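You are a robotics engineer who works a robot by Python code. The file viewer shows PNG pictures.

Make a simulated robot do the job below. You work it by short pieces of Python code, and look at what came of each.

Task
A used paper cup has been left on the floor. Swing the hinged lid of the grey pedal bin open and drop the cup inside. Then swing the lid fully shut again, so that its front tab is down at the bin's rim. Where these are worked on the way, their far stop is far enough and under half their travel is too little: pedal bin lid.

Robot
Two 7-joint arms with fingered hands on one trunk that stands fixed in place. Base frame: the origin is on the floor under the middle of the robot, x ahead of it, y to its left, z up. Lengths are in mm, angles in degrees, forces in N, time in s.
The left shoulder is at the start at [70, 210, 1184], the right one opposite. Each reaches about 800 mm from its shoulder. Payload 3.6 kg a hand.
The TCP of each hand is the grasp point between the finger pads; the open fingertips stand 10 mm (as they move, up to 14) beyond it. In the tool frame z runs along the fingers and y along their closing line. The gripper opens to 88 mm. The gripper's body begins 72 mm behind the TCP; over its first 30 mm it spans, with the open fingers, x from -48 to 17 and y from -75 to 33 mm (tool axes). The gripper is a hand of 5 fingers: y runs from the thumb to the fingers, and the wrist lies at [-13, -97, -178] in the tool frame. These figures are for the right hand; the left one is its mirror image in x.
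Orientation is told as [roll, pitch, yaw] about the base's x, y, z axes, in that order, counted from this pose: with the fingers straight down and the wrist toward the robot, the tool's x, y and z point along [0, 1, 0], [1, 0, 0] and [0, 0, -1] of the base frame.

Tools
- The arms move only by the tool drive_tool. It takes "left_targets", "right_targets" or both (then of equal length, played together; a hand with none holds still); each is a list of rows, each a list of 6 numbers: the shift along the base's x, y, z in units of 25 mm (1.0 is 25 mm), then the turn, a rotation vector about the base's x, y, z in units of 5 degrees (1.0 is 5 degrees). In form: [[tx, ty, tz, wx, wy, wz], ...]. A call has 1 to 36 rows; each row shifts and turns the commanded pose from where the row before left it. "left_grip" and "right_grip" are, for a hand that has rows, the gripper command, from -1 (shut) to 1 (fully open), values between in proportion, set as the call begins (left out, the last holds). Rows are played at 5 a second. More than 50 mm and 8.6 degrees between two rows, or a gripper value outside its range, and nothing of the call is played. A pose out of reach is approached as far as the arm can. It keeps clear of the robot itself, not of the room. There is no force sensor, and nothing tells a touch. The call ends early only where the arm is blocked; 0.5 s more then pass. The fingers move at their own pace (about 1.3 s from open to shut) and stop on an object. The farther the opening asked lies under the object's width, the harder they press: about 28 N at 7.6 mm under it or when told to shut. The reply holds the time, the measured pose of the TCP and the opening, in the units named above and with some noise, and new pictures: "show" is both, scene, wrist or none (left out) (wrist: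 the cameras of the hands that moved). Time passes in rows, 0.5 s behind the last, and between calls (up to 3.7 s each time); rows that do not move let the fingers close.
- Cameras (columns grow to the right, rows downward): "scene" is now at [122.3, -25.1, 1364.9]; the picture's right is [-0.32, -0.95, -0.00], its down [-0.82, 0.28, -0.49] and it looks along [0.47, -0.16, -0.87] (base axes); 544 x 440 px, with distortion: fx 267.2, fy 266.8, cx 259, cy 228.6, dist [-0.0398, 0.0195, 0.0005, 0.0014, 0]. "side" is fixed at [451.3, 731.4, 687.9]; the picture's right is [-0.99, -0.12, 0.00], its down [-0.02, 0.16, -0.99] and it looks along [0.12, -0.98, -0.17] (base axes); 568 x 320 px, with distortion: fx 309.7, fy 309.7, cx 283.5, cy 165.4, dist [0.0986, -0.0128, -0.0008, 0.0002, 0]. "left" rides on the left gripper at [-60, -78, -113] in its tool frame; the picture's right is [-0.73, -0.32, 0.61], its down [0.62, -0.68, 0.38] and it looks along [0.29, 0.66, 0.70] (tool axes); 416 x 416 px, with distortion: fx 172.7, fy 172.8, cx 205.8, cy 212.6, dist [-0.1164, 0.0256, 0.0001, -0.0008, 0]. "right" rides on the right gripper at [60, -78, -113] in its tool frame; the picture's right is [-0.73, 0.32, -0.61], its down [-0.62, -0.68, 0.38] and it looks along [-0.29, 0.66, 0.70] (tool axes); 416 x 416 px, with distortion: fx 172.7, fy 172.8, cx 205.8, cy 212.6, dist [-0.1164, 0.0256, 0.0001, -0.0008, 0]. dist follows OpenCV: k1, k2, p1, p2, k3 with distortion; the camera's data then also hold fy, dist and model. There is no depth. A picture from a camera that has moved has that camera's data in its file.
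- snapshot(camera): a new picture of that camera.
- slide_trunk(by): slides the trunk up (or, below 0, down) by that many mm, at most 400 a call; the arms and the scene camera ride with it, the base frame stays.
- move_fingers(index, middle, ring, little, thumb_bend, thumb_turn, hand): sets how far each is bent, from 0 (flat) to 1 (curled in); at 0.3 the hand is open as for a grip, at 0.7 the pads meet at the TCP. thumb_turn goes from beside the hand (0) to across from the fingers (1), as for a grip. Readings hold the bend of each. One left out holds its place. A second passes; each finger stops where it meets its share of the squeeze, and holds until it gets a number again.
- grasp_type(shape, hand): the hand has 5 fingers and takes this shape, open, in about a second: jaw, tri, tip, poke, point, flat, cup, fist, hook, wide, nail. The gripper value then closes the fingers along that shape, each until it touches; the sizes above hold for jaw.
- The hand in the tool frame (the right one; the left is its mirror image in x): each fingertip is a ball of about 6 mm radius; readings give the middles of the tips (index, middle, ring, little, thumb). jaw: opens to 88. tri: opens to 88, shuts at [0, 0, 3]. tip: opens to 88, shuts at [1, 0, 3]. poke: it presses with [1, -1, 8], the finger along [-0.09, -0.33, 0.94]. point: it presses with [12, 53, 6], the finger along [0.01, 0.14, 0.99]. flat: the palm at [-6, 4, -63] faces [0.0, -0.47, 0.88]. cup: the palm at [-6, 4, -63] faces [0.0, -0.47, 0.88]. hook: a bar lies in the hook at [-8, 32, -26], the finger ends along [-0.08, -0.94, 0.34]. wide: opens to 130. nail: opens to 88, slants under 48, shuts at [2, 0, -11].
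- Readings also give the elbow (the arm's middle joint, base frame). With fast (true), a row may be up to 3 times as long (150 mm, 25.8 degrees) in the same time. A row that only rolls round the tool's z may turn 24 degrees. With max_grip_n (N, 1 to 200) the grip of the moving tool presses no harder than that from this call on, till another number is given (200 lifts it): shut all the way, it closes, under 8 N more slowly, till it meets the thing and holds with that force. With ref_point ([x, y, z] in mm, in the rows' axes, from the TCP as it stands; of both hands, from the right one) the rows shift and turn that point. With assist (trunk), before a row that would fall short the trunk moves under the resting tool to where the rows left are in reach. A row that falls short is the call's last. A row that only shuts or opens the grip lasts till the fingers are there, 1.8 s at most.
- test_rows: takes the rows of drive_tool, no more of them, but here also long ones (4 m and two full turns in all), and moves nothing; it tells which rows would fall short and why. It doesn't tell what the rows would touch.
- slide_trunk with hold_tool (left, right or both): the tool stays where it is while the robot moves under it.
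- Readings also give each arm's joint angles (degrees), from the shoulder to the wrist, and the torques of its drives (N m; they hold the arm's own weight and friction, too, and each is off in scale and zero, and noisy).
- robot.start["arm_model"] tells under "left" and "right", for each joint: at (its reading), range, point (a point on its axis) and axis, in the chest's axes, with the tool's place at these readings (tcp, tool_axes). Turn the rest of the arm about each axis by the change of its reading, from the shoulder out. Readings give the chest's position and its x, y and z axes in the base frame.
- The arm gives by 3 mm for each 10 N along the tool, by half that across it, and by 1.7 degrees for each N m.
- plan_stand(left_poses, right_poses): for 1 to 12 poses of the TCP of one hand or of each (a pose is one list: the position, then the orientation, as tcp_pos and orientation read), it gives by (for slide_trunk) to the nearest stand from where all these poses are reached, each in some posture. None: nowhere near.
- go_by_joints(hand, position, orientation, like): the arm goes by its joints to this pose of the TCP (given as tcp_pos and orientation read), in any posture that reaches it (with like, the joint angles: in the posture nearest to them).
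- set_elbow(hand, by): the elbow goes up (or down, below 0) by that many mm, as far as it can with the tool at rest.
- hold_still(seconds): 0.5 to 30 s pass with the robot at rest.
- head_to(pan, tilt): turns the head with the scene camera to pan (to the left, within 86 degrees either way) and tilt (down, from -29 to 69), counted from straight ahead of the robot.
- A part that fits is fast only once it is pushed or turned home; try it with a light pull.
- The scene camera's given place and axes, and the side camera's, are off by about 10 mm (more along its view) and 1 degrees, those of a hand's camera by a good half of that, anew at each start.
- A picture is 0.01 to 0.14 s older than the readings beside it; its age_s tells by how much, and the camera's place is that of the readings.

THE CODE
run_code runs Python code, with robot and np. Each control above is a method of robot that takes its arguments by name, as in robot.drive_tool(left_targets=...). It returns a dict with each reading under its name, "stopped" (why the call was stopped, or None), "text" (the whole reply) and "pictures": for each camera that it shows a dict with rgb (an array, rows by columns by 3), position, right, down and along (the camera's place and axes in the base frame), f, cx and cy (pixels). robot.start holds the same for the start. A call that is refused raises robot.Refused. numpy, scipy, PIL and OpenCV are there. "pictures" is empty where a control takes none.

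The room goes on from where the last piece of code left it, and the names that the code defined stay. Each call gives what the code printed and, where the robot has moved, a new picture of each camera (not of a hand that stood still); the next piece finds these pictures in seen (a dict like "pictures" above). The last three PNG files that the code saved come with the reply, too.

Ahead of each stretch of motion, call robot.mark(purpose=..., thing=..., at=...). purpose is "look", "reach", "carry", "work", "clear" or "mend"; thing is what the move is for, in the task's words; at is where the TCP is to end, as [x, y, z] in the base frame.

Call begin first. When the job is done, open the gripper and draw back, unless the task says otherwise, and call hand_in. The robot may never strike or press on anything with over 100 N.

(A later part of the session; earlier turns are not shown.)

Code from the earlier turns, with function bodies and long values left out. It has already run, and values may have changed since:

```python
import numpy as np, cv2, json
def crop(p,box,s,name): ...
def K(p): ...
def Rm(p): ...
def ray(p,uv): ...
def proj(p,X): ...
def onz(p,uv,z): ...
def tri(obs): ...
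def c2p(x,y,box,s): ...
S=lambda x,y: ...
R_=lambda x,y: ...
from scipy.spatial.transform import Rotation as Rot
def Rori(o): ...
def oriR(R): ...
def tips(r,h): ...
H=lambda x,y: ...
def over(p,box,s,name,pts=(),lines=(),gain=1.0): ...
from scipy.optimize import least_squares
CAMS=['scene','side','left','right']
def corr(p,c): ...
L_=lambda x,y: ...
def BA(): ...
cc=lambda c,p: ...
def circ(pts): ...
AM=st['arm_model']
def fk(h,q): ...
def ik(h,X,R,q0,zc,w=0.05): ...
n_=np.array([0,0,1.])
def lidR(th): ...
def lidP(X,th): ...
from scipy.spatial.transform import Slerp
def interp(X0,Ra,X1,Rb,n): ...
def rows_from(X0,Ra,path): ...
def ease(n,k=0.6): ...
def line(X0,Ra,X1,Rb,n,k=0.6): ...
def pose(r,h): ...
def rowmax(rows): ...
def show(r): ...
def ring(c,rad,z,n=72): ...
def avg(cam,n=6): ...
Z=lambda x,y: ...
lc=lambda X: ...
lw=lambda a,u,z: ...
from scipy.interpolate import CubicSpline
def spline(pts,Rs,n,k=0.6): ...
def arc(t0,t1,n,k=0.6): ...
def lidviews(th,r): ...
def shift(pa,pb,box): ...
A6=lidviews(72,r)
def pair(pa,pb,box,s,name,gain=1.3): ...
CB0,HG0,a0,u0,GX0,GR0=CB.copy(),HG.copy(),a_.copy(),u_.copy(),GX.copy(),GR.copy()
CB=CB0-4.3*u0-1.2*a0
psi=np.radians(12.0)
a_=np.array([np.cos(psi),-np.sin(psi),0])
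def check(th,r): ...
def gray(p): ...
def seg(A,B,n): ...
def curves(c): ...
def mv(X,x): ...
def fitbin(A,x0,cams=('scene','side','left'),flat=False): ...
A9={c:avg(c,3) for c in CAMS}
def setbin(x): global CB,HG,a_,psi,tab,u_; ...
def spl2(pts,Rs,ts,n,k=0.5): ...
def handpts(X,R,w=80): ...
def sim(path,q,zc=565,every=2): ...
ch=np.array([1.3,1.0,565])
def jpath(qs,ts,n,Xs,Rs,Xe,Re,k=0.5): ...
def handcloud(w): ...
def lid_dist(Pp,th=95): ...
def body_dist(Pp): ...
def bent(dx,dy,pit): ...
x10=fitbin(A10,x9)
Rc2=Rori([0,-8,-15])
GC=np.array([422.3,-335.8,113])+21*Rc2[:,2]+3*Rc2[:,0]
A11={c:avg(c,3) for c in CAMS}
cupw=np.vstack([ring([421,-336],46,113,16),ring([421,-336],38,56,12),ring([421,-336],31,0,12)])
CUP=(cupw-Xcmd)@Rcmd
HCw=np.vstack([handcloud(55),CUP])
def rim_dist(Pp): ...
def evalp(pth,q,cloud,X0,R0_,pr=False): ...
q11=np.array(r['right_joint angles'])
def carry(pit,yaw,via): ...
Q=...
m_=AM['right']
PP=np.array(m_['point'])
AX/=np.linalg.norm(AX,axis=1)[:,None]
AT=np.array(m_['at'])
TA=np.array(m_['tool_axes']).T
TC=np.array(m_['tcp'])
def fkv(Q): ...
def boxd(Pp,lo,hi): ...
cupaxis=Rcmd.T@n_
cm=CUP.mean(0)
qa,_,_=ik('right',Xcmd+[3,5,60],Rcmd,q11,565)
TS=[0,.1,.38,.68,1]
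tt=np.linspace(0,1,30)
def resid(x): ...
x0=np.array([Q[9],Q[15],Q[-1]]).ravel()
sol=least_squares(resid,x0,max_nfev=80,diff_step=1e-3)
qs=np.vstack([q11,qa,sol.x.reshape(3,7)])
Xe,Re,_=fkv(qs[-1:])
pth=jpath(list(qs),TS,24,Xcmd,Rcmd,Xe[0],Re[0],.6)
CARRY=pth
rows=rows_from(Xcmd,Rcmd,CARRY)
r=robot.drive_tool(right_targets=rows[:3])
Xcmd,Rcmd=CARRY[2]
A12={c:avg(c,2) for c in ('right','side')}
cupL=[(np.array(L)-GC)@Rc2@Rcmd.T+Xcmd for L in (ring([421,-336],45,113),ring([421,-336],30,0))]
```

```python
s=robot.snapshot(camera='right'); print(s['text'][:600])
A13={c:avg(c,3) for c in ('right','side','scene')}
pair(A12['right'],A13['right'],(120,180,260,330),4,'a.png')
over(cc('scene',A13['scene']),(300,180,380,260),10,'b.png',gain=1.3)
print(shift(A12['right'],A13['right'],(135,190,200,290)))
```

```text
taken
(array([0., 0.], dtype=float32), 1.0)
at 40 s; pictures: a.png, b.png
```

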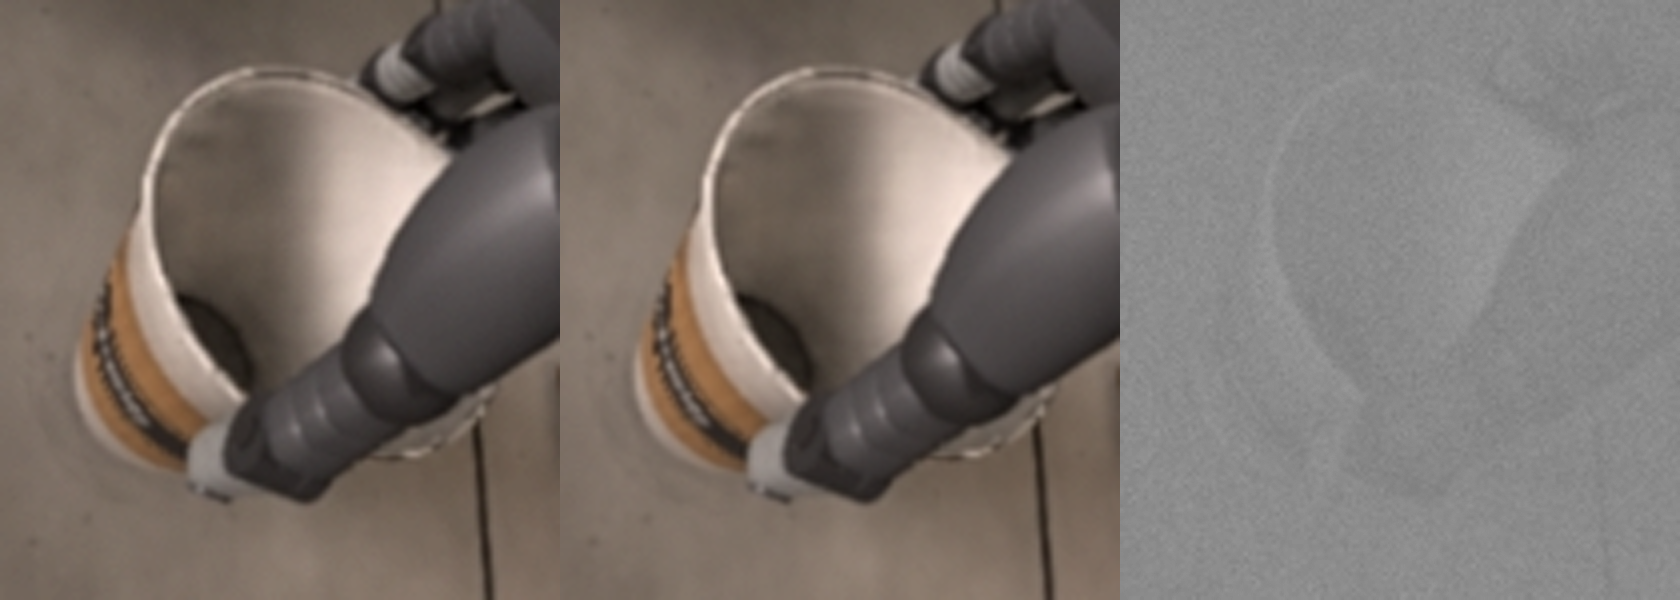

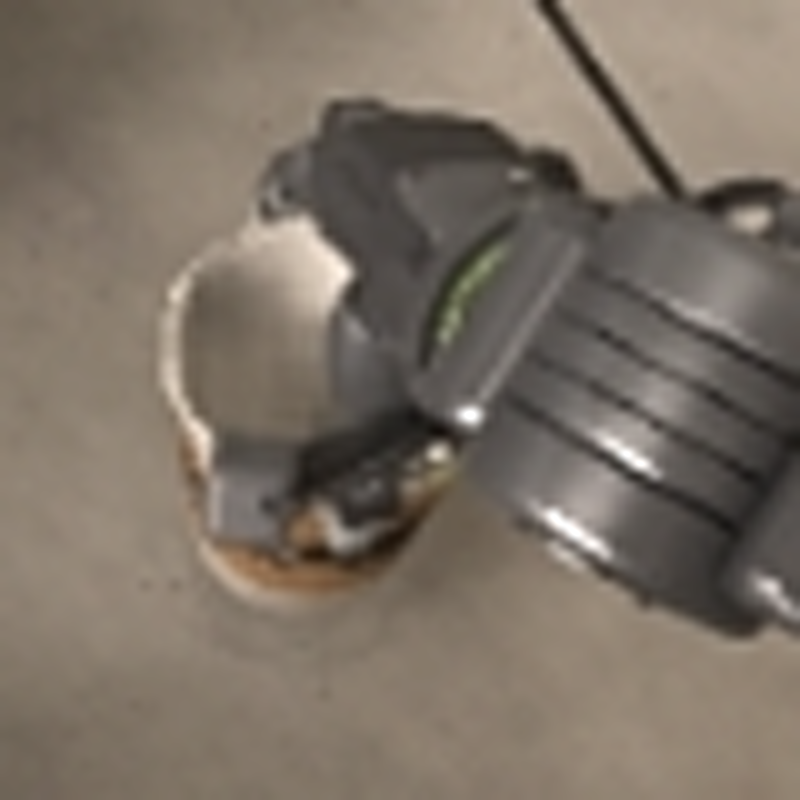

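```python
r=robot.hold_still(seconds=0.5); print(r['right_width'],r['right_bend'],r['right_fingertips'])
A13={c:avg(c,2) for c in ('right','side')}
pair(A12['right'],A13['right'],(120,180,260,330),4,'a.png')
print(shift(A12['right'],A13['right'],(135,190,200,290)))
```

```text
85.2 [0.35, 0.4, 0.42, 0.42, 0.38, 0.98] [[4.5, 43.7, 4.1], [-8.7, 38.9, 2.6], [-22.3, 37.2, 0.4], [-35.3, 39.0, -10.9], [0.0, -50.6, -1.1]]
(array([0.38, 0.72], dtype=float32), 0.989)
at 41 s; pictures: scene, side, a.png
```

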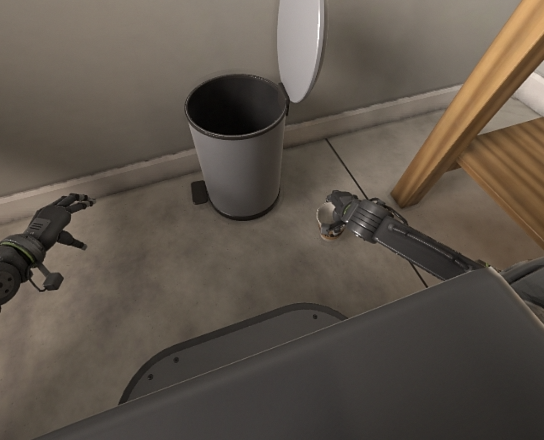

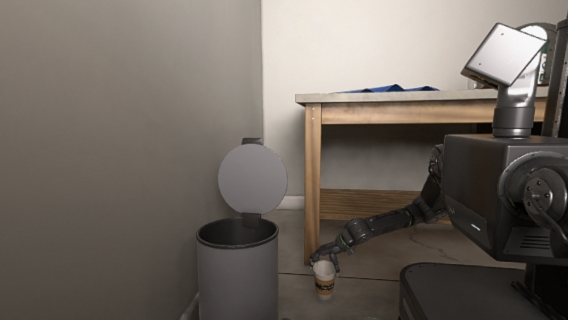

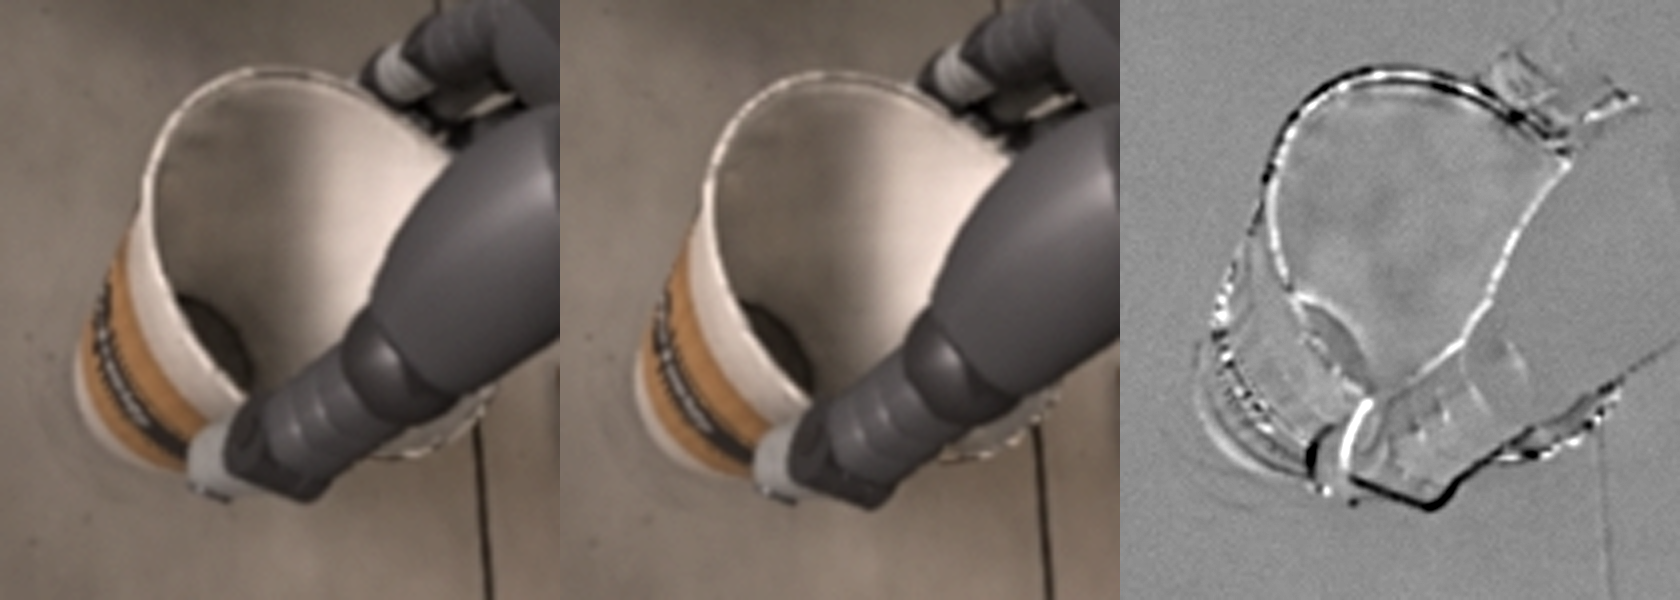

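```python
Ct=(CUP-[-3,0,-21])@Rot.from_rotvec([0,np.radians(-11),0]).as_matrix().T+[0,0,-19]
print('foot in tool',Ct[-13:].mean(0).round(),CUP[-13:].mean(0).round())
rest=CARRY[3:]; _=evalp(rest,np.array(r['right_joint angles']),np.vstack([handcloud(50),Ct]),Xcmd,Rcmd)
rows=rows_from(Xcmd,Rcmd,rest); rows=[[v*.4 for v in rows[0]],[v*.6 for v in rows[0]]]+rows[1:]
r=robot.drive_tool(right_targets=rows); Xcmd,Rcmd=rest[-1]; show(r)
r14=r; A14={c:avg(c,3) for c in CAMS}
x14=fitbin(A14,x10)
over(cc('side',A14['side']),(170,110,330,280),6,'a.png',[],[ring(CB,116,349)],gain=1.3)
over(cc('scene',A14['scene']),(160,0,340,180),5,'b.png',[],[ring(CB,116,349)],gain=1.3)
```

```text
foot in tool [-21. -15.  91.] [ -3. -15.  91.]
J4 135.0 J6 -75.0 err 0.0 elbow y -441.0 end elbow [ 301. -311.  388.] arm clear 114.0 
 clear [127. 113.  94.  76.  65.  56.  45.  40.  40.  50.  35.  26.  33.  38.  38.  37.  41.  52.  64.  62.  58.] (np.float64(44.6), np.float64(6.8)) 
 every row is in reach
time_s 45.9
stopped None
right_tcp_pos [677.6, -153.3, 418.7]
right_orientation [11.1, -23.8, -8.2]
right_width 84.0
right_bend [0.35, 0.41, 0.42, 0.44, 0.38, 0.98]
right_fingertips [[5.0, 41.6, 3.5], [-8.6, 38.0, 3.6], [-22.3, 37.2, 0.4], [-35.9, 37.9, -10.5], [0.2, -50.1, 0.3]]
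right_joint angles [50.1, 25.7, -34.8, 95.7, 15.6, -70.3, 46.1]
right_joint torques [14.52, 1.67, 3.91, 3.57, -0.4, 0.67, -0.04]
right_elbow [302.6, -330.0, 404.4]
left_tcp_pos [518.7, 235.0, 264.0]
left_elbow [104.1, 448.1, 368.8]
chest position [0.1, -0.3, 563.6]
n 195 rms 0.27 dx,dy,dz,rx,ry,rz [-13.41  -1.04  -0.1   -0.16   0.1    5.86]
at 46 s; pictures: scene, right, side, a.png, b.png
```

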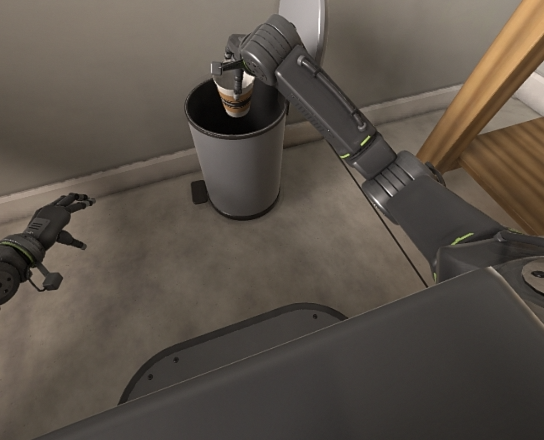

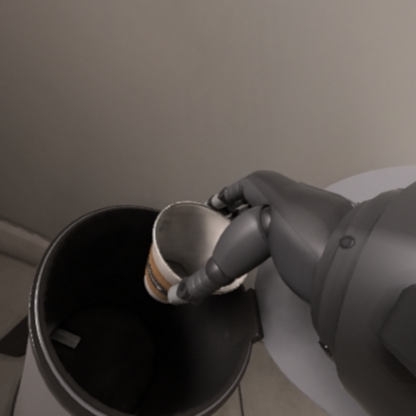

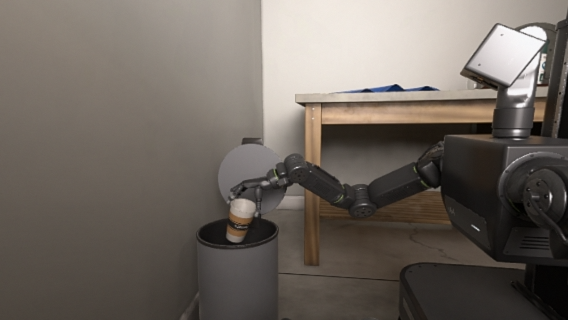

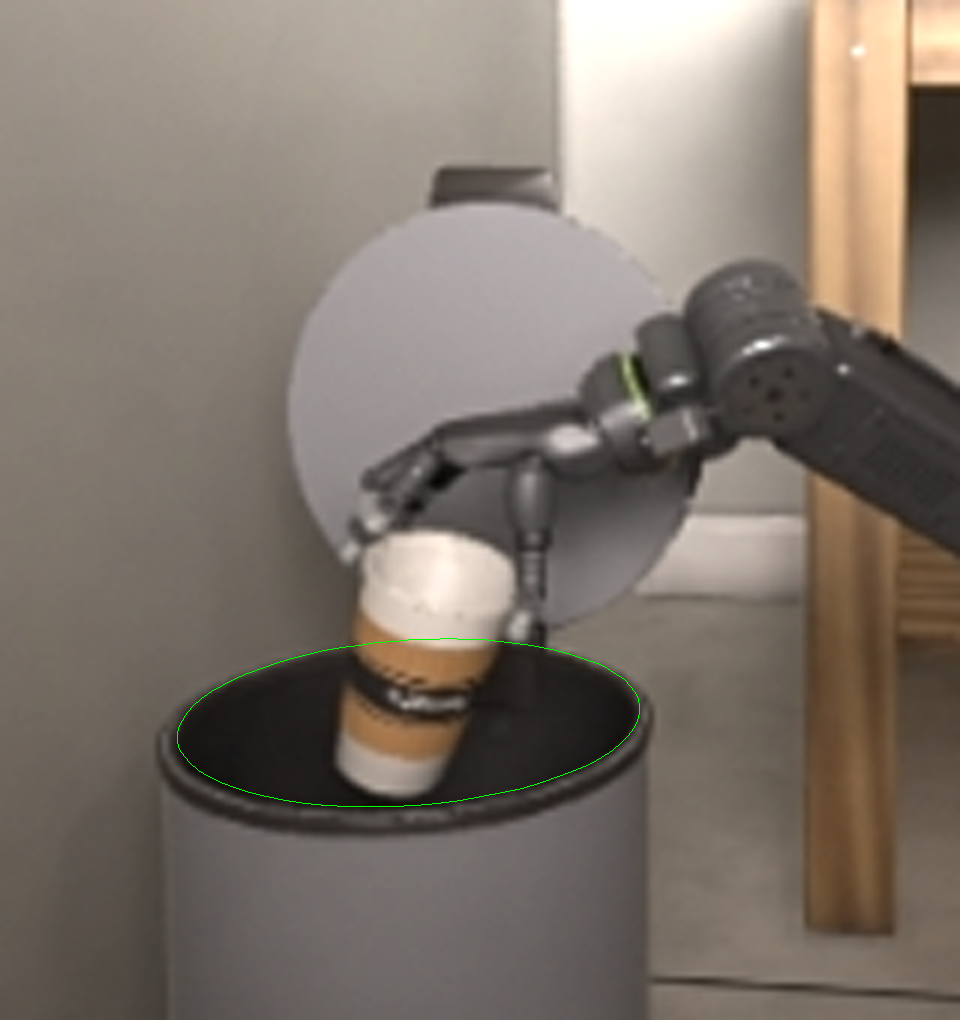

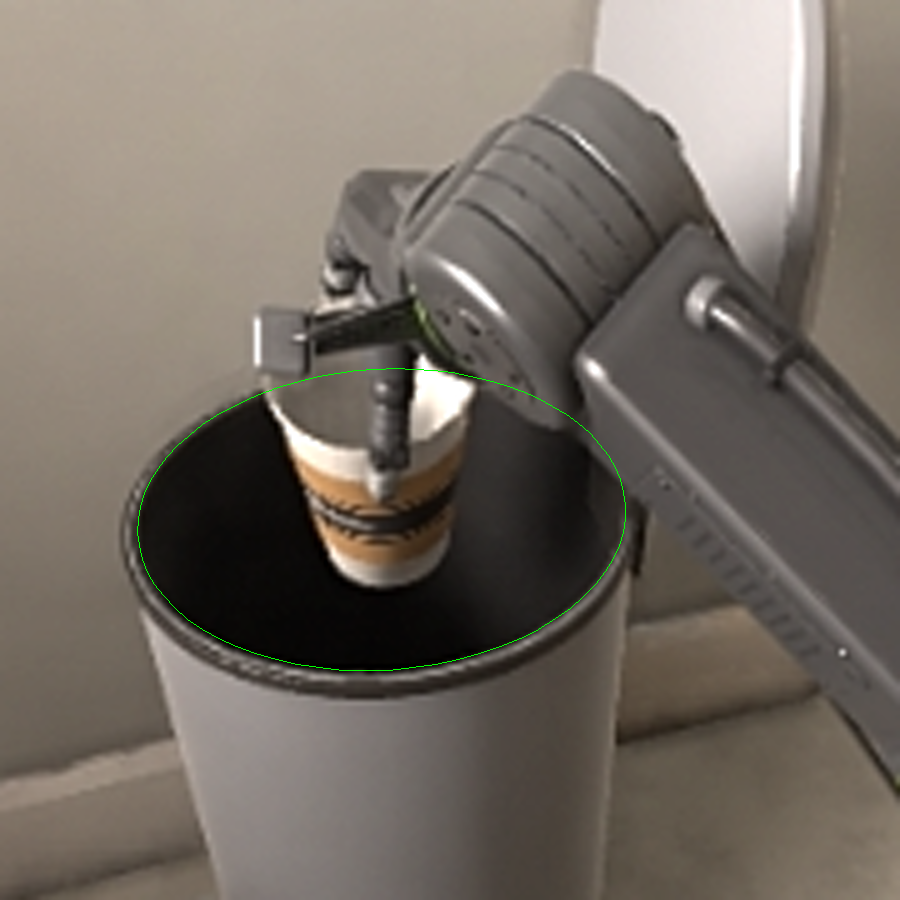

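```python
robot.mark(purpose='clear',thing='paper cup',at=[float(v) for v in Xcmd])
r=robot.drive_tool(right_targets=[[0]*6],right_grip=0.9); show(r)
r15=r; A15={c:avg(c,4) for c in CAMS}
x15=fitbin(A15,x14)
over(A15['right'],(10,190,290,416),4,'a.png',gain=2.5)
```

```text
time_s 47.5
stopped None
right_tcp_pos [677.7, -153.2, 419.0]
right_orientation [11.0, -24.0, -8.3]
right_width 124.0
right_bend [0.17, 0.18, 0.15, 0.05, 0.0, 1.0]
right_fingertips [[5.0, 66.9, -9.1], [-8.2, 67.2, -8.1], [-22.5, 67.7, -10.5], [-36.1, 61.4, -27.8], [-0.7, -68.2, -9.5]]
right_joint angles [50.2, 25.6, -34.9, 95.6, 15.4, -70.5, 46.1]
right_joint torques [14.26, 1.8, 3.76, 3.63, -0.44, 0.6, -0.08]
right_elbow [302.6, -330.0, 404.4]
left_tcp_pos [518.7, 235.0, 263.9]
left_elbow [104.1, 448.1, 368.8]
chest position [0.1, -0.3, 563.6]
n 202 rms 0.28 dx,dy,dz,rx,ry,rz [-13.44  -0.94  -0.09  -0.14   0.1    5.86]
at 48 s; pictures: scene, right, side, a.png
```

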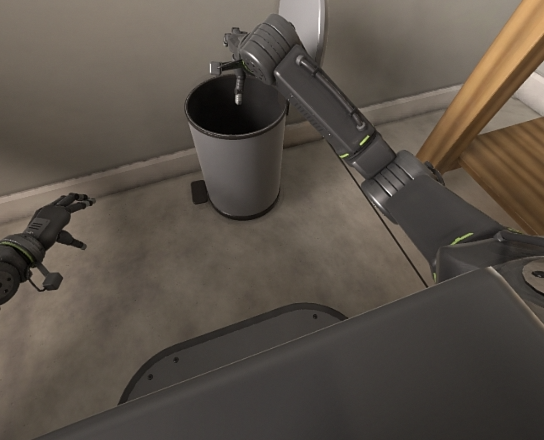

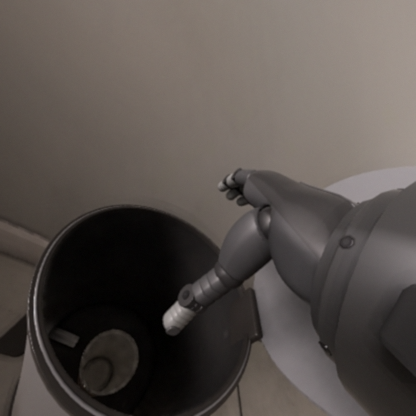

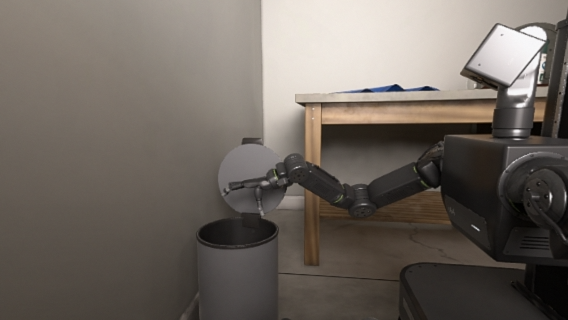

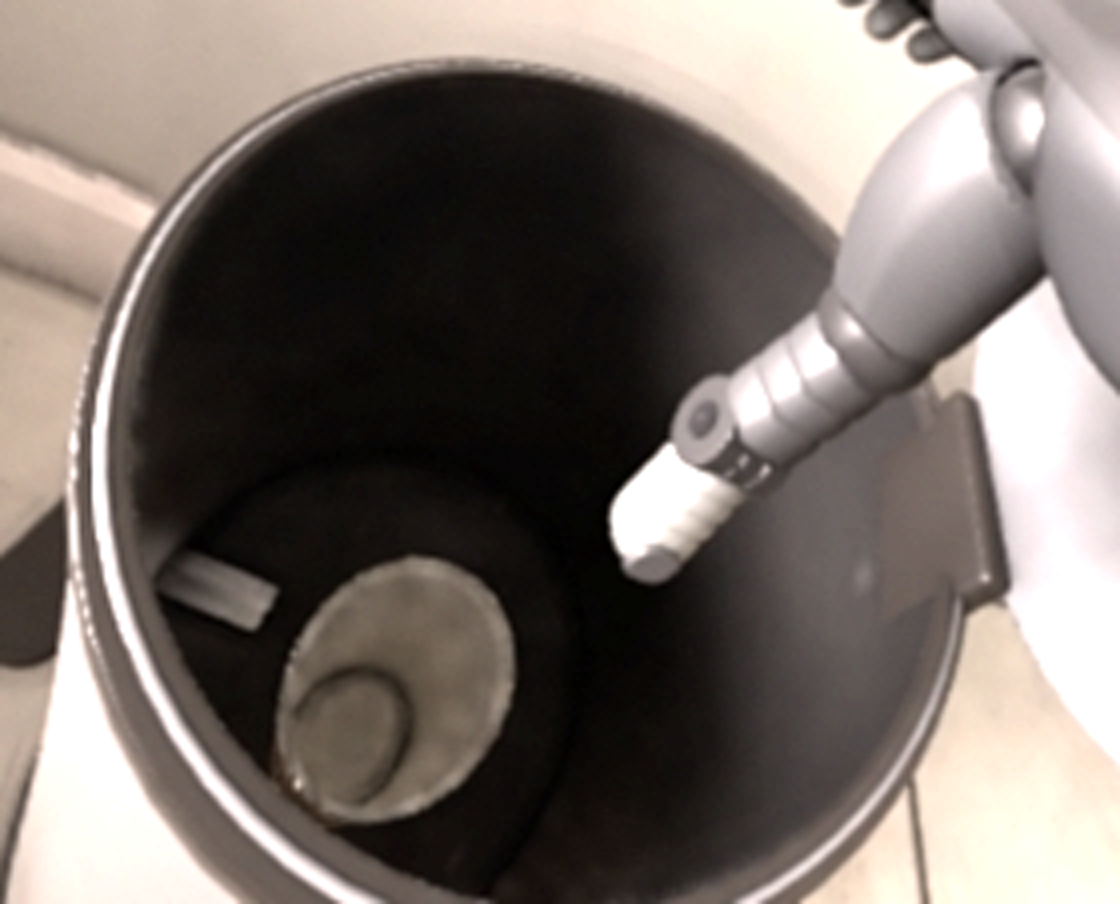

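```python
setbin(x15); print(CB,np.degrees(psi))
B9=lambda x,y:c2p(x,y,(130,170),6); S9=lambda x,y:c2p(x,y,(160,110),6)
for nm,o in (('far',[(cc('right',A9['right']),B9(232+11,468)),(cc('side',A9['side']),S9(495,171))]),('near',[(cc('right',A9['right']),B9(357+17,414+13)),(cc('side',A9['side']),S9(610,172))])):
    X,e=tri(o); print(nm,X,e,lc(lidP(X,-95)))
GX=lw(-19,136,354.6); GR=Rot.from_euler('z',13-np.degrees(psi),degrees=True).as_matrix()@GR0
TH=94.6; GO,GRO=lidP(GX,TH),lidR(TH)@GR; PREO=GO-55*a_+3*n_; print(GO,oriR(GRO))
q15=np.array(r['right_joint angles'])
qp,e,_=ik('right',PREO,GRO,np.array([34,16,-5,125,-22,-75,122.]),565); qg,e2,_=ik('right',GO,GRO,qp,565); print(qp.round(),qg.round(),e,e2)
TS=[0,.3,.6,.85,1]; tt=np.linspace(0,1,34)
HW,HN=handcloud(66),handcloud(30)
def resid(x):
    qs=np.vstack([q15,x.reshape(2,7),qp,qg]); Q=CubicSpline(TS,qs,bc_type='natural')(tt); X,R,pts=fkv(Q)
    w=np.clip(tt/.3,0,1)[:,None,None]; cl=X[:,None]+np.einsum('nij,nkj->nki',R,HW*(1-w)+HN*w); f=cl.reshape(-1,3)
    d=np.minimum(lid_dist(f),body_dist(f)).reshape(len(Q),-1).min(1); need=np.interp(tt,[0,.62,.8,.83,1],[35,35,10,-1,-1])
    loc=np.array([lc(lidP(p,-TH)) for p in X[tt>.82]])
    return np.concatenate([np.maximum(need-d,0),np.maximum(Q[:,3]-134,0)*2,np.maximum(-76-Q[:,5],0)*2,np.diff(X,axis=0).ravel()*.12,np.diff(Q,axis=0).ravel()*.35,np.diff(X,2,axis=0).ravel()*.6,(loc[:,2]-354.6)*.7,np.minimum(loc[:,1]-136,0)*.7])
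x0=np.array([q15+(qp-q15)*.35,q15+(qp-q15)*.7]).ravel()
sol=least_squares(resid,x0,max_nfev=60,diff_step=1e-3); qs=np.vstack([q15,sol.x.reshape(2,7),qp,qg]); print(qs.round(),sol.cost)
pth=jpath(list(qs),TS,22,Xcmd,Rcmd,GO,GRO,.6)
for X,R in pth: print(X.round(),oriR(R).round(),lc(lidP(X,-TH)))
_=evalp(pth,q15,HN,Xcmd,Rcmd)
```

```text
[ 689.92523855 -161.35883318    0.        ] 5.444595181032951
far [ 708.8 -311.4  615.1] [array([-0., -0.]), array([-0., -0.])] [ 33.  143.8 352.9]
near [ 640.6 -302.9  615.7] [array([-0.1, -0. ]), array([-0., -0.])] [-35.7 144.2 350.9]
[ 657.08418673 -305.67196708  607.34013505] [ 96.16627719   2.57134454 -75.40654213]
[ 34.  20.  -4. 122. -17. -69. 120.] [ 39.  18.  -6. 109. -18. -61. 122.] 0.009134714060200574 0.01435682343750447
[[ 50.  26. -35.  96.  15. -70.  46.]
 [ 43.  25. -24. 112.   8. -75.  80.]
 [ 46.  36. -30. 126.   3. -75. 120.]
 [ 34.  20.  -4. 122. -17. -69. 120.]
 [ 39.  18.  -6. 109. -18. -61. 122.]] 228.3350887976139
[ 674. -152.  425.] [ 14. -24. -11.] [-16.3 -58.1 214.8]
[ 672. -151.  433.] [ 18. -24. -14.] [-19.3 -50.7 213.6]
[ 668. -151.  442.] [ 23. -24. -18.] [-22.9 -41.7 213.2]
[ 664. -152.  452.] [ 28. -24. -23.] [-27.1 -30.9 214.1]
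[ 658. -155.  465.] [ 34. -23. -28.] [-32.1 -18.3 216.2]
[ 652. -158.  479.] [ 40. -22. -33.] [-37.9  -3.7 218.7]
[ 645. -160.  495.] [ 46. -20. -37.] [-45.1  12.9 220.2]
[ 636. -159.  513.] [ 52. -19. -41.] [-54.2  30.9 219. ]
[ 625. -156.  531.] [ 58. -17. -44.] [-65.1  48.4 215.3]
[ 614. -153.  547.] [ 63. -15. -46.] [-76.6  63.8 211.6]
[ 604. -151.  561.] [ 69. -13. -48.] [-87.   77.9 210. ]
[ 595. -154.  577.] [ 74. -11. -51.] [-94.8  93.8 212.1]
[ 590. -164.  596.] [ 81.  -9. -54.] [-99.  113.5 221.1]
[ 588. -187.  614.] [ 87.  -7. -58.] [-98.7 133.8 242.3]
[ 589. -221.  624.] [ 92.  -4. -64.] [-94.6 146.3 275.8]
[ 592. -260.  622.] [ 95.  -1. -69.] [-87.7 147.5 313.8]
[ 598. -291.  613.] [ 96.   2. -74.] [-78.8 141.4 345.1]
[ 609. -308.  606.] [ 96.   3. -76.] [-67.  135.5 361.6]
[ 622. -313.  604.] [ 96.   3. -77.] [-53.3 133.2 365.4]
[ 636. -312.  604.] [ 96.   3. -77.] [-39.7 133.5 362.8]
[ 648. -309.  606.] [ 96.   3. -76.] [-28.  134.8 358.5]
[ 657. -306.  607.] [ 96.   3. -75.] [-19.  136.  354.6]
J4 127.0 J6 -77.0 err 0.0 elbow y -327.0 end elbow [ 285. -247.  347.] arm clear 116.0 
 clear [76. 77. 74. 68. 60. 53. 48. 47. 49. 52. 57. 58. 55. 40. 21.  5.  0.  0.  1.  0.  0.  0.] (np.float64(38.6), np.float64(7.9)) 
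 every row is in reach
at 48 s; pictures: scene, side
```

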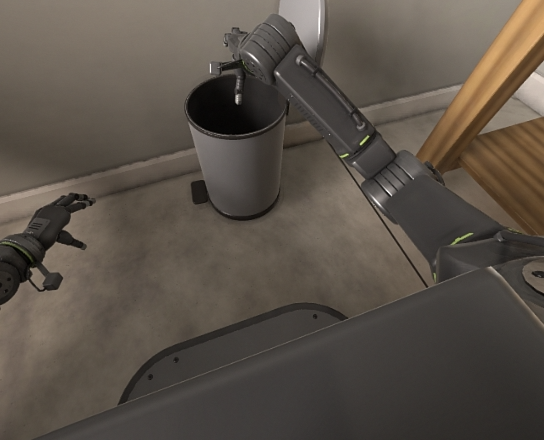

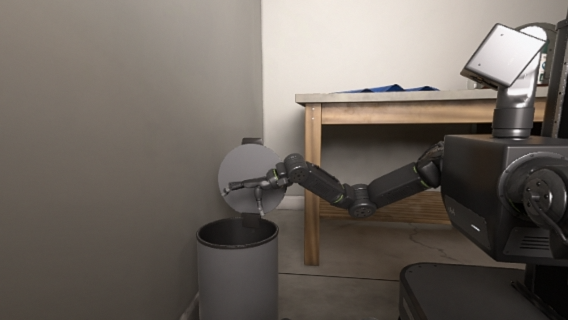

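```python
TH=94.5; HG=lw(0,-122,351); GX=lw(-19,136,354.6); GO,GRO=lidP(GX,TH),lidR(TH)@GR
LP=lambda a,u,z:lidP(lw(a,u,z),TH)
pts=[Xcmd,LP(-42,12,221),LP(-82,92,236),LP(-104,146,288),LP(-96,148,338),LP(-62,139,353.5),GO]
d=np.r_[0,np.cumsum(np.linalg.norm(np.diff(pts,axis=0),axis=1)*[1,1,1,1.1,1.3,1.6])]; d/=d[-1]
sl=Slerp([0,1],Rot.from_matrix([Rcmd,GRO]))
pth=spl2(pts,[sl(t).as_matrix() for t in (0,.36,.72,.93,.995,1,1)],d,22,.5)
def fingers(w):
    P_=[]
    for x,z0,y0 in ((5,3,w),(-9,3,w),(-23,0,w),(-36,-10,w+2)):
        for A,B in (((y0,z0),(y0+14,z0-25)),((y0+14,z0-25),(25,-70))):
            P_+=[[x,A[0]+(B[0]-A[0])*t,A[1]+(B[1]-A[1])*t] for t in (0,.5,1)]
    P_+=[[0,-w,3],[0,-w-8,-20],[0,-w-8,-50],[-40,10,-75],[-40,-20,-95],[-40,-50,-125],[60,-78,-113]]
    return np.array(P_,float)
for X,R in pth[8:]: print(X.round(),oriR(R).round(),lc(lidP(X,-TH)),lid_dist(X+fingers(30)@R.T,TH).min().round())
_=evalp(pth,q15,fingers(30),Xcmd,Rcmd)
```

```text
[ 609. -175.  567.] [ 76. -15. -61.] [-78.9  85.7 233.4] 49.0
[ 599. -185.  587.] [ 81. -11. -66.] [-88.5 106.3 243.4] 42.0
[ 589. -200.  605.] [ 86.  -7. -69.] [-96.5 125.4 257.7] 38.0
[ 582. -219.  618.] [ 90.  -4. -72.] [-102.1  140.4  276. ] 38.0
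[ 577. -241.  625.] [ 93.  -1. -73.] [-104.7  148.7  298. ] 32.0
[ 577. -264.  625.] [ 95.   1. -75.] [-103.1  150.3  320.6] 27.0
[ 582. -282.  621.] [ 96.   2. -75.] [-95.7 147.9 338.4] 22.0
[ 595. -293.  616.] [ 96.   3. -75.] [-82.5 143.9 348.3] 21.0
[ 609. -299.  612.] [ 96.   3. -75.] [-67.3 140.1 352.7] 20.0
[ 623. -301.  610.] [ 96.   2. -75.] [-53.6 137.6 354.5] 20.0
[ 634. -303.  608.] [ 96.   2. -75.] [-42.4 136.5 355.1] 19.0
[ 643. -304.  608.] [ 96.   2. -75.] [-33.  136.  355.1] 18.0
[ 651. -304.  608.] [ 96.   2. -75.] [-25.3 136.  354.9] 17.0
[ 657. -305.  608.] [ 96.   2. -75.] [-19.  136.  354.6] 17.0
J4 129.0 J6 -75.0 err 0.0 elbow y -329.0 end elbow [ 286. -248.  348.] arm clear 117.0 
 clear [79. 76. 72. 68. 64. 60. 57. 55. 51. 44. 39. 38. 33. 27. 21. 20. 18. 18. 17. 16. 15. 15.] (np.float64(25.2), np.float64(8.7)) 
 every row is in reach
at 48 s; pictures: scene, side
```

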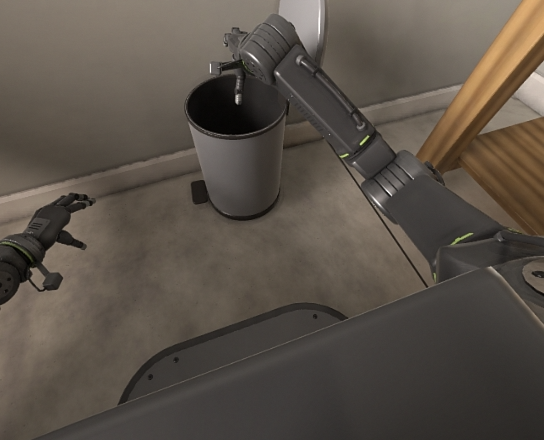

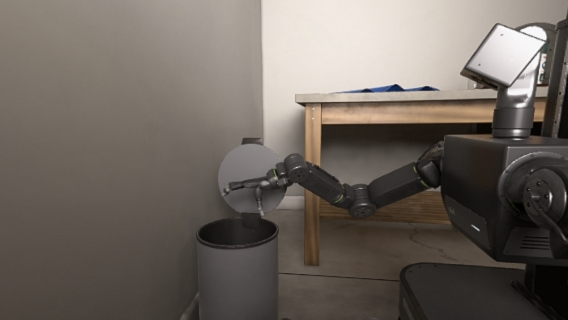

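```python
pth=spl2(pts,[sl(t).as_matrix() for t in (0,.36,.72,.93,.995,1,1)],d,24,.5); rows=rows_from(Xcmd,Rcmd,pth); print(rowmax(rows))
robot.mark(purpose='reach',thing='pedal bin lid',at=[float(v) for v in GO])
r=robot.drive_tool(right_targets=rows,right_grip=-0.26); Xcmd,Rcmd=pth[-1]; show(r); print(GO,lc(lidP(r['right_tcp_pos'],-TH)))
r16=r; A16=lidviews(TH,r); x16=fitbin(A16,x15)
```

```text
(np.float64(23.1), np.float64(8.0))
time_s 53.0
stopped None
right_tcp_pos [659.3, -305.6, 608.3]
right_orientation [96.1, 2.6, -75.6]
right_width 48.6
right_bend [0.48, 0.49, 0.48, 0.48, 0.48, 1.0]
right_fingertips [[4.9, 30.3, 2.2], [-9.5, 30.1, 2.9], [-22.7, 31.4, -0.1], [-36.7, 32.4, -9.8], [0.8, -30.9, 2.7]]
right_joint angles [39.5, 12.7, -1.6, 108.9, -18.9, -59.9, 115.9]
right_joint torques [12.65, 2.76, 1.04, 3.75, -0.18, 0.79, -0.12]
right_elbow [283.5, -277.9, 352.4]
left_tcp_pos [518.7, 235.0, 263.9]
left_elbow [104.1, 448.1, 368.8]
chest position [-0.0, -0.3, 564.1]
[ 657.17401896 -304.72947172  607.92221936] [-16.8 136.4 355.2]
n 213 rms 0.27 dx,dy,dz,rx,ry,rz [-13.44  -1.04  -0.1   -0.16   0.1    5.86]
at 53 s; pictures: scene, right, side, a.png, b.png, c.png
```

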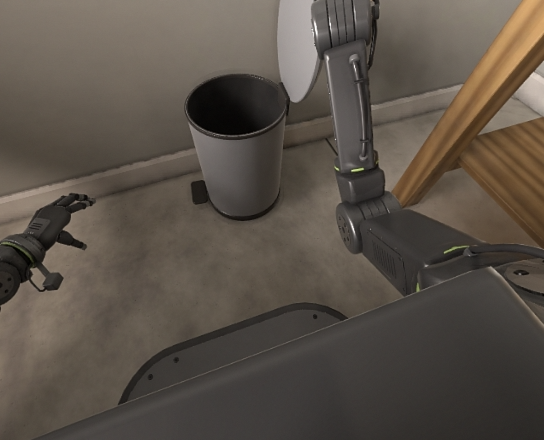

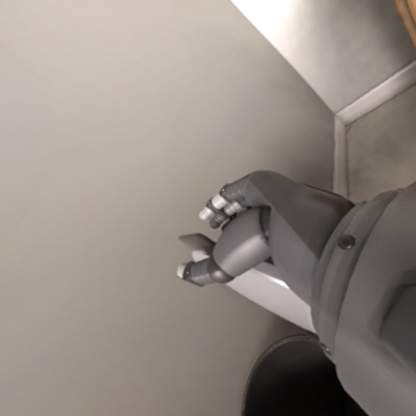

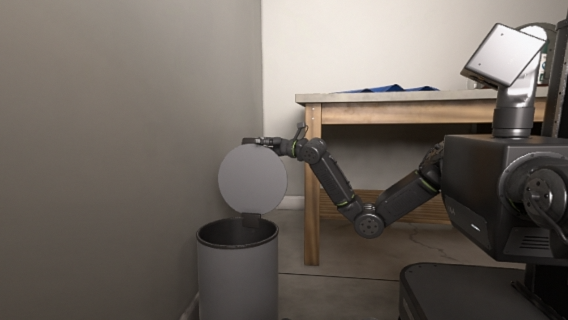

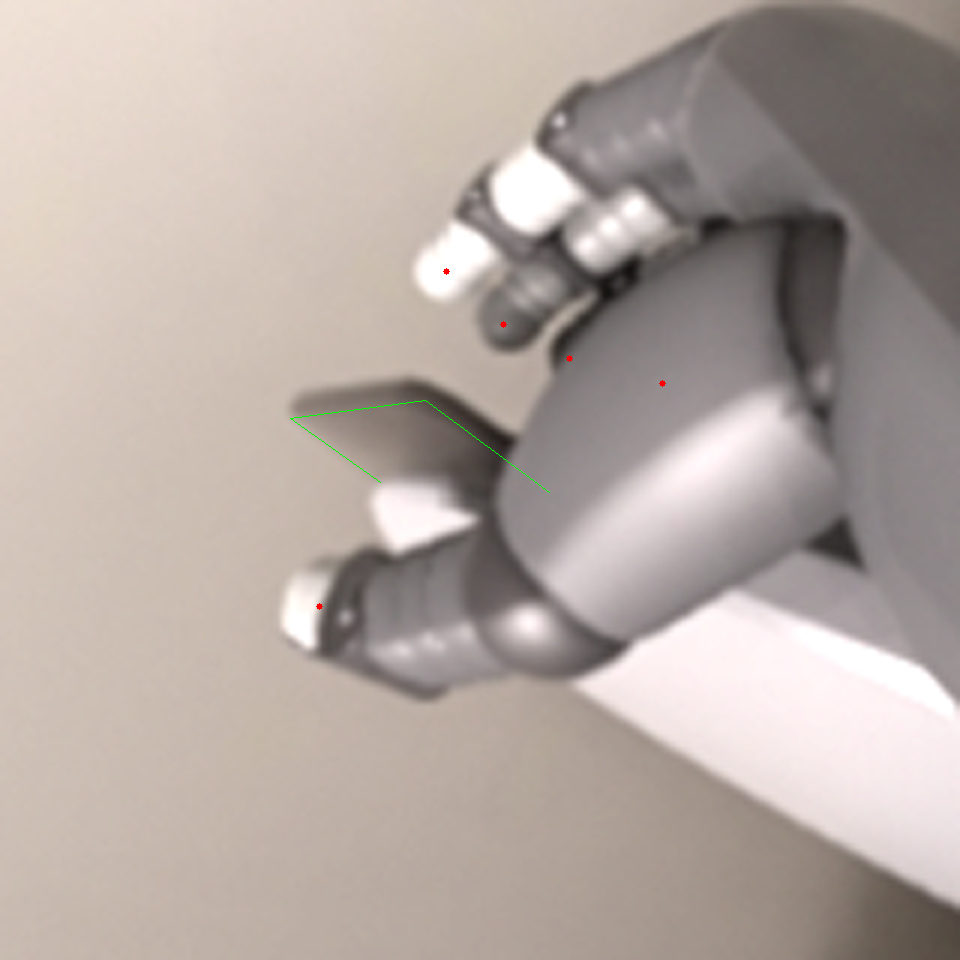

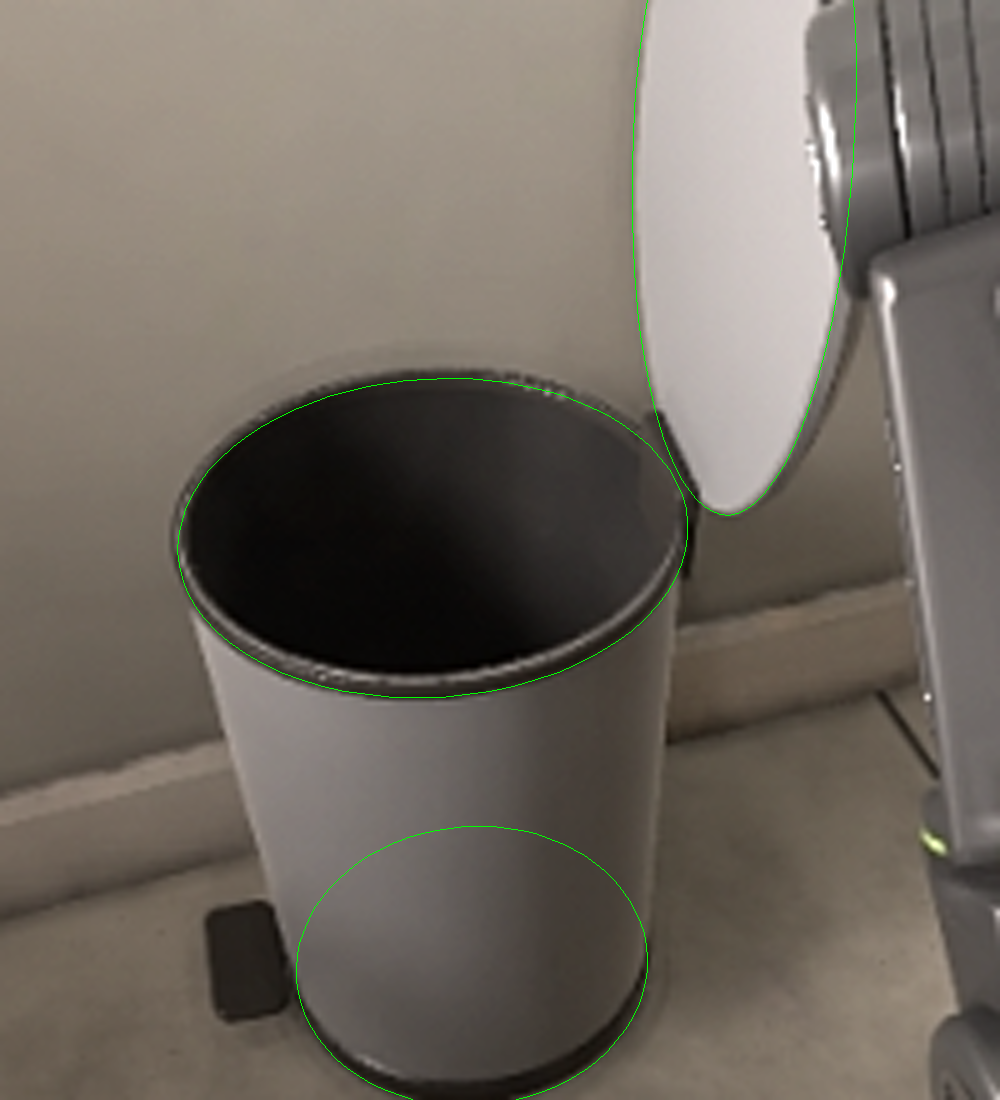

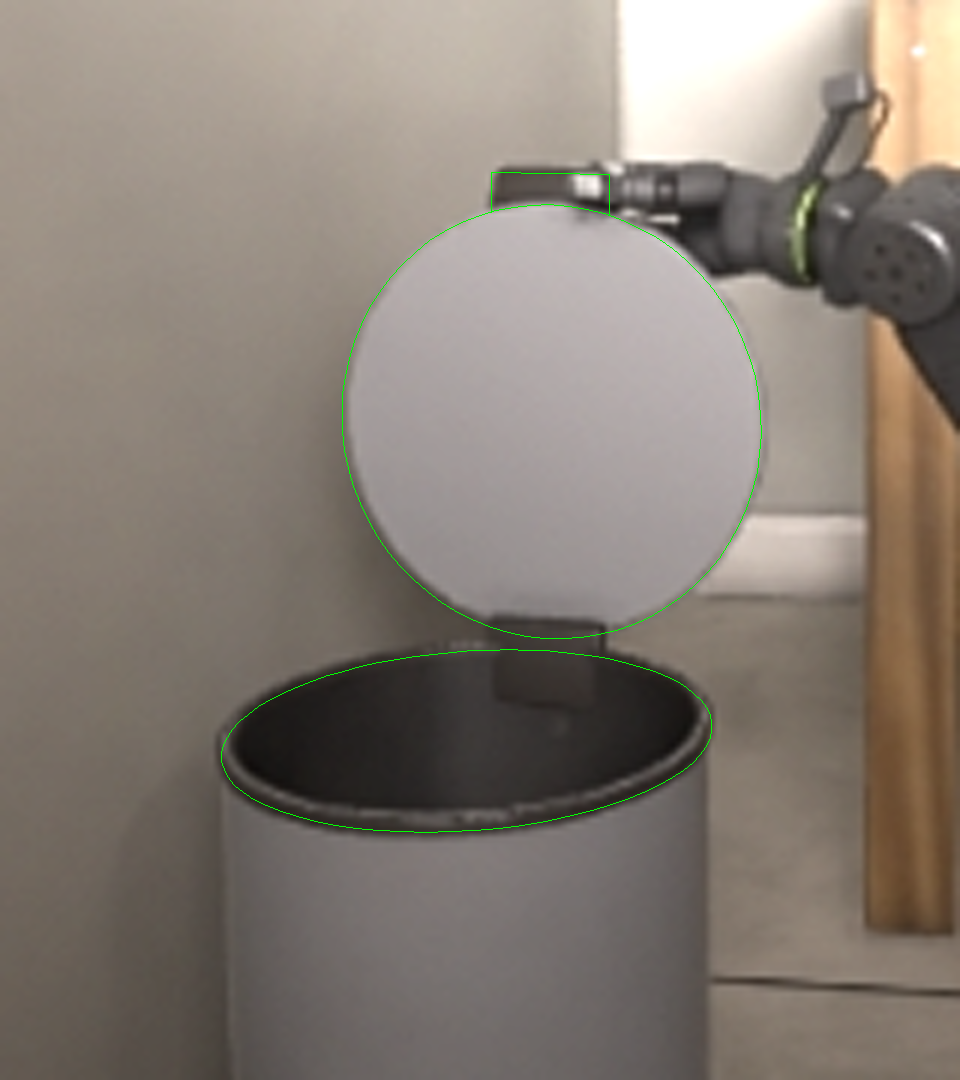

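```python
robot.mark(purpose='reach',thing='pedal bin lid',at=[float(v) for v in lidP(GX,94.1)])
r=robot.drive_tool(right_targets=rows_from(Xcmd,Rcmd,arc(TH,94.1,1))+[[0]*6]*7,right_grip=-1,max_grip_n=3); TH=94.1
print(r['right_width'],r['right_bend'],r['right_fingertips'])
Ag={c:avg(c,2) for c in CAMS}; xg=fitbin(Ag,x16); sg=shift(A6['right'],Ag['right'],(174,230,192,246)); print('tab vs earlier grip',sg)
if r['right_width']<8 and np.abs(sg[0]).max()<3 and np.abs(xg-x16).max()<2:
    robot.mark(purpose='work',thing='pedal bin lid',at=[float(v) for v in GX])
    r=robot.drive_tool(right_targets=rows_from(lidP(GX,TH),lidR(TH)@GR,arc(TH,40,17))); TH=40
show(r); print(lc(lidP(r['right_tcp_pos'],-TH)))
r17=r; A17=lidviews(TH,r); x17=fitbin(A17,xg); print(shift(Ag['right'],A17['right'],(174,230,192,246)))
```

```text
1.9 [0.67, 0.7, 0.61, 0.57, 0.66, 1.0] [[4.2, 3.9, 5.3], [-9.6, 5.8, 2.9], [-22.9, 17.2, -0.2], [-35.4, 22.7, -10.1], [0.1, -11.9, 3.0]]
n 213 rms 0.27 dx,dy,dz,rx,ry,rz [-13.44  -0.92  -0.09  -0.16   0.1    5.89]
tab vs earlier grip (array([-0.97,  1.67], dtype=float32), 0.922)
time_s 59.0
stopped None
right_tcp_pos [678.8, -86.4, 518.6]
right_orientation [72.1, -47.7, -65.5]
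right_width 3.5
right_bend [0.67, 0.7, 0.61, 0.57, 0.65, 1.0]
right_fingertips [[4.2, 3.9, 5.3], [-9.6, 5.8, 2.9], [-23.6, 16.1, 0.1], [-35.4, 22.7, -10.1], [0.7, -12.6, 2.2]]
right_joint angles [42.7, 12.6, -40.8, 96.6, -51.6, -58.1, 107.5]
right_joint torques [12.73, -0.13, 3.16, 4.36, -0.76, 0.21, -0.05]
right_elbow [293.5, -259.2, 354.2]
left_tcp_pos [518.7, 235.1, 263.8]
left_elbow [106.7, 444.9, 370.7]
chest position [0.2, -0.0, 563.4]
[-18.2 135.5 353.7]
n 155 rms 0.31 dx,dy,dz,rx,ry,rz [-13.74  -0.89   0.12  -0.17   0.12   5.78]
(array([-1.55, -0.28], dtype=float32), 0.893)
at 59 s; pictures: scene, right, side, a.png, b.png, c.png
```

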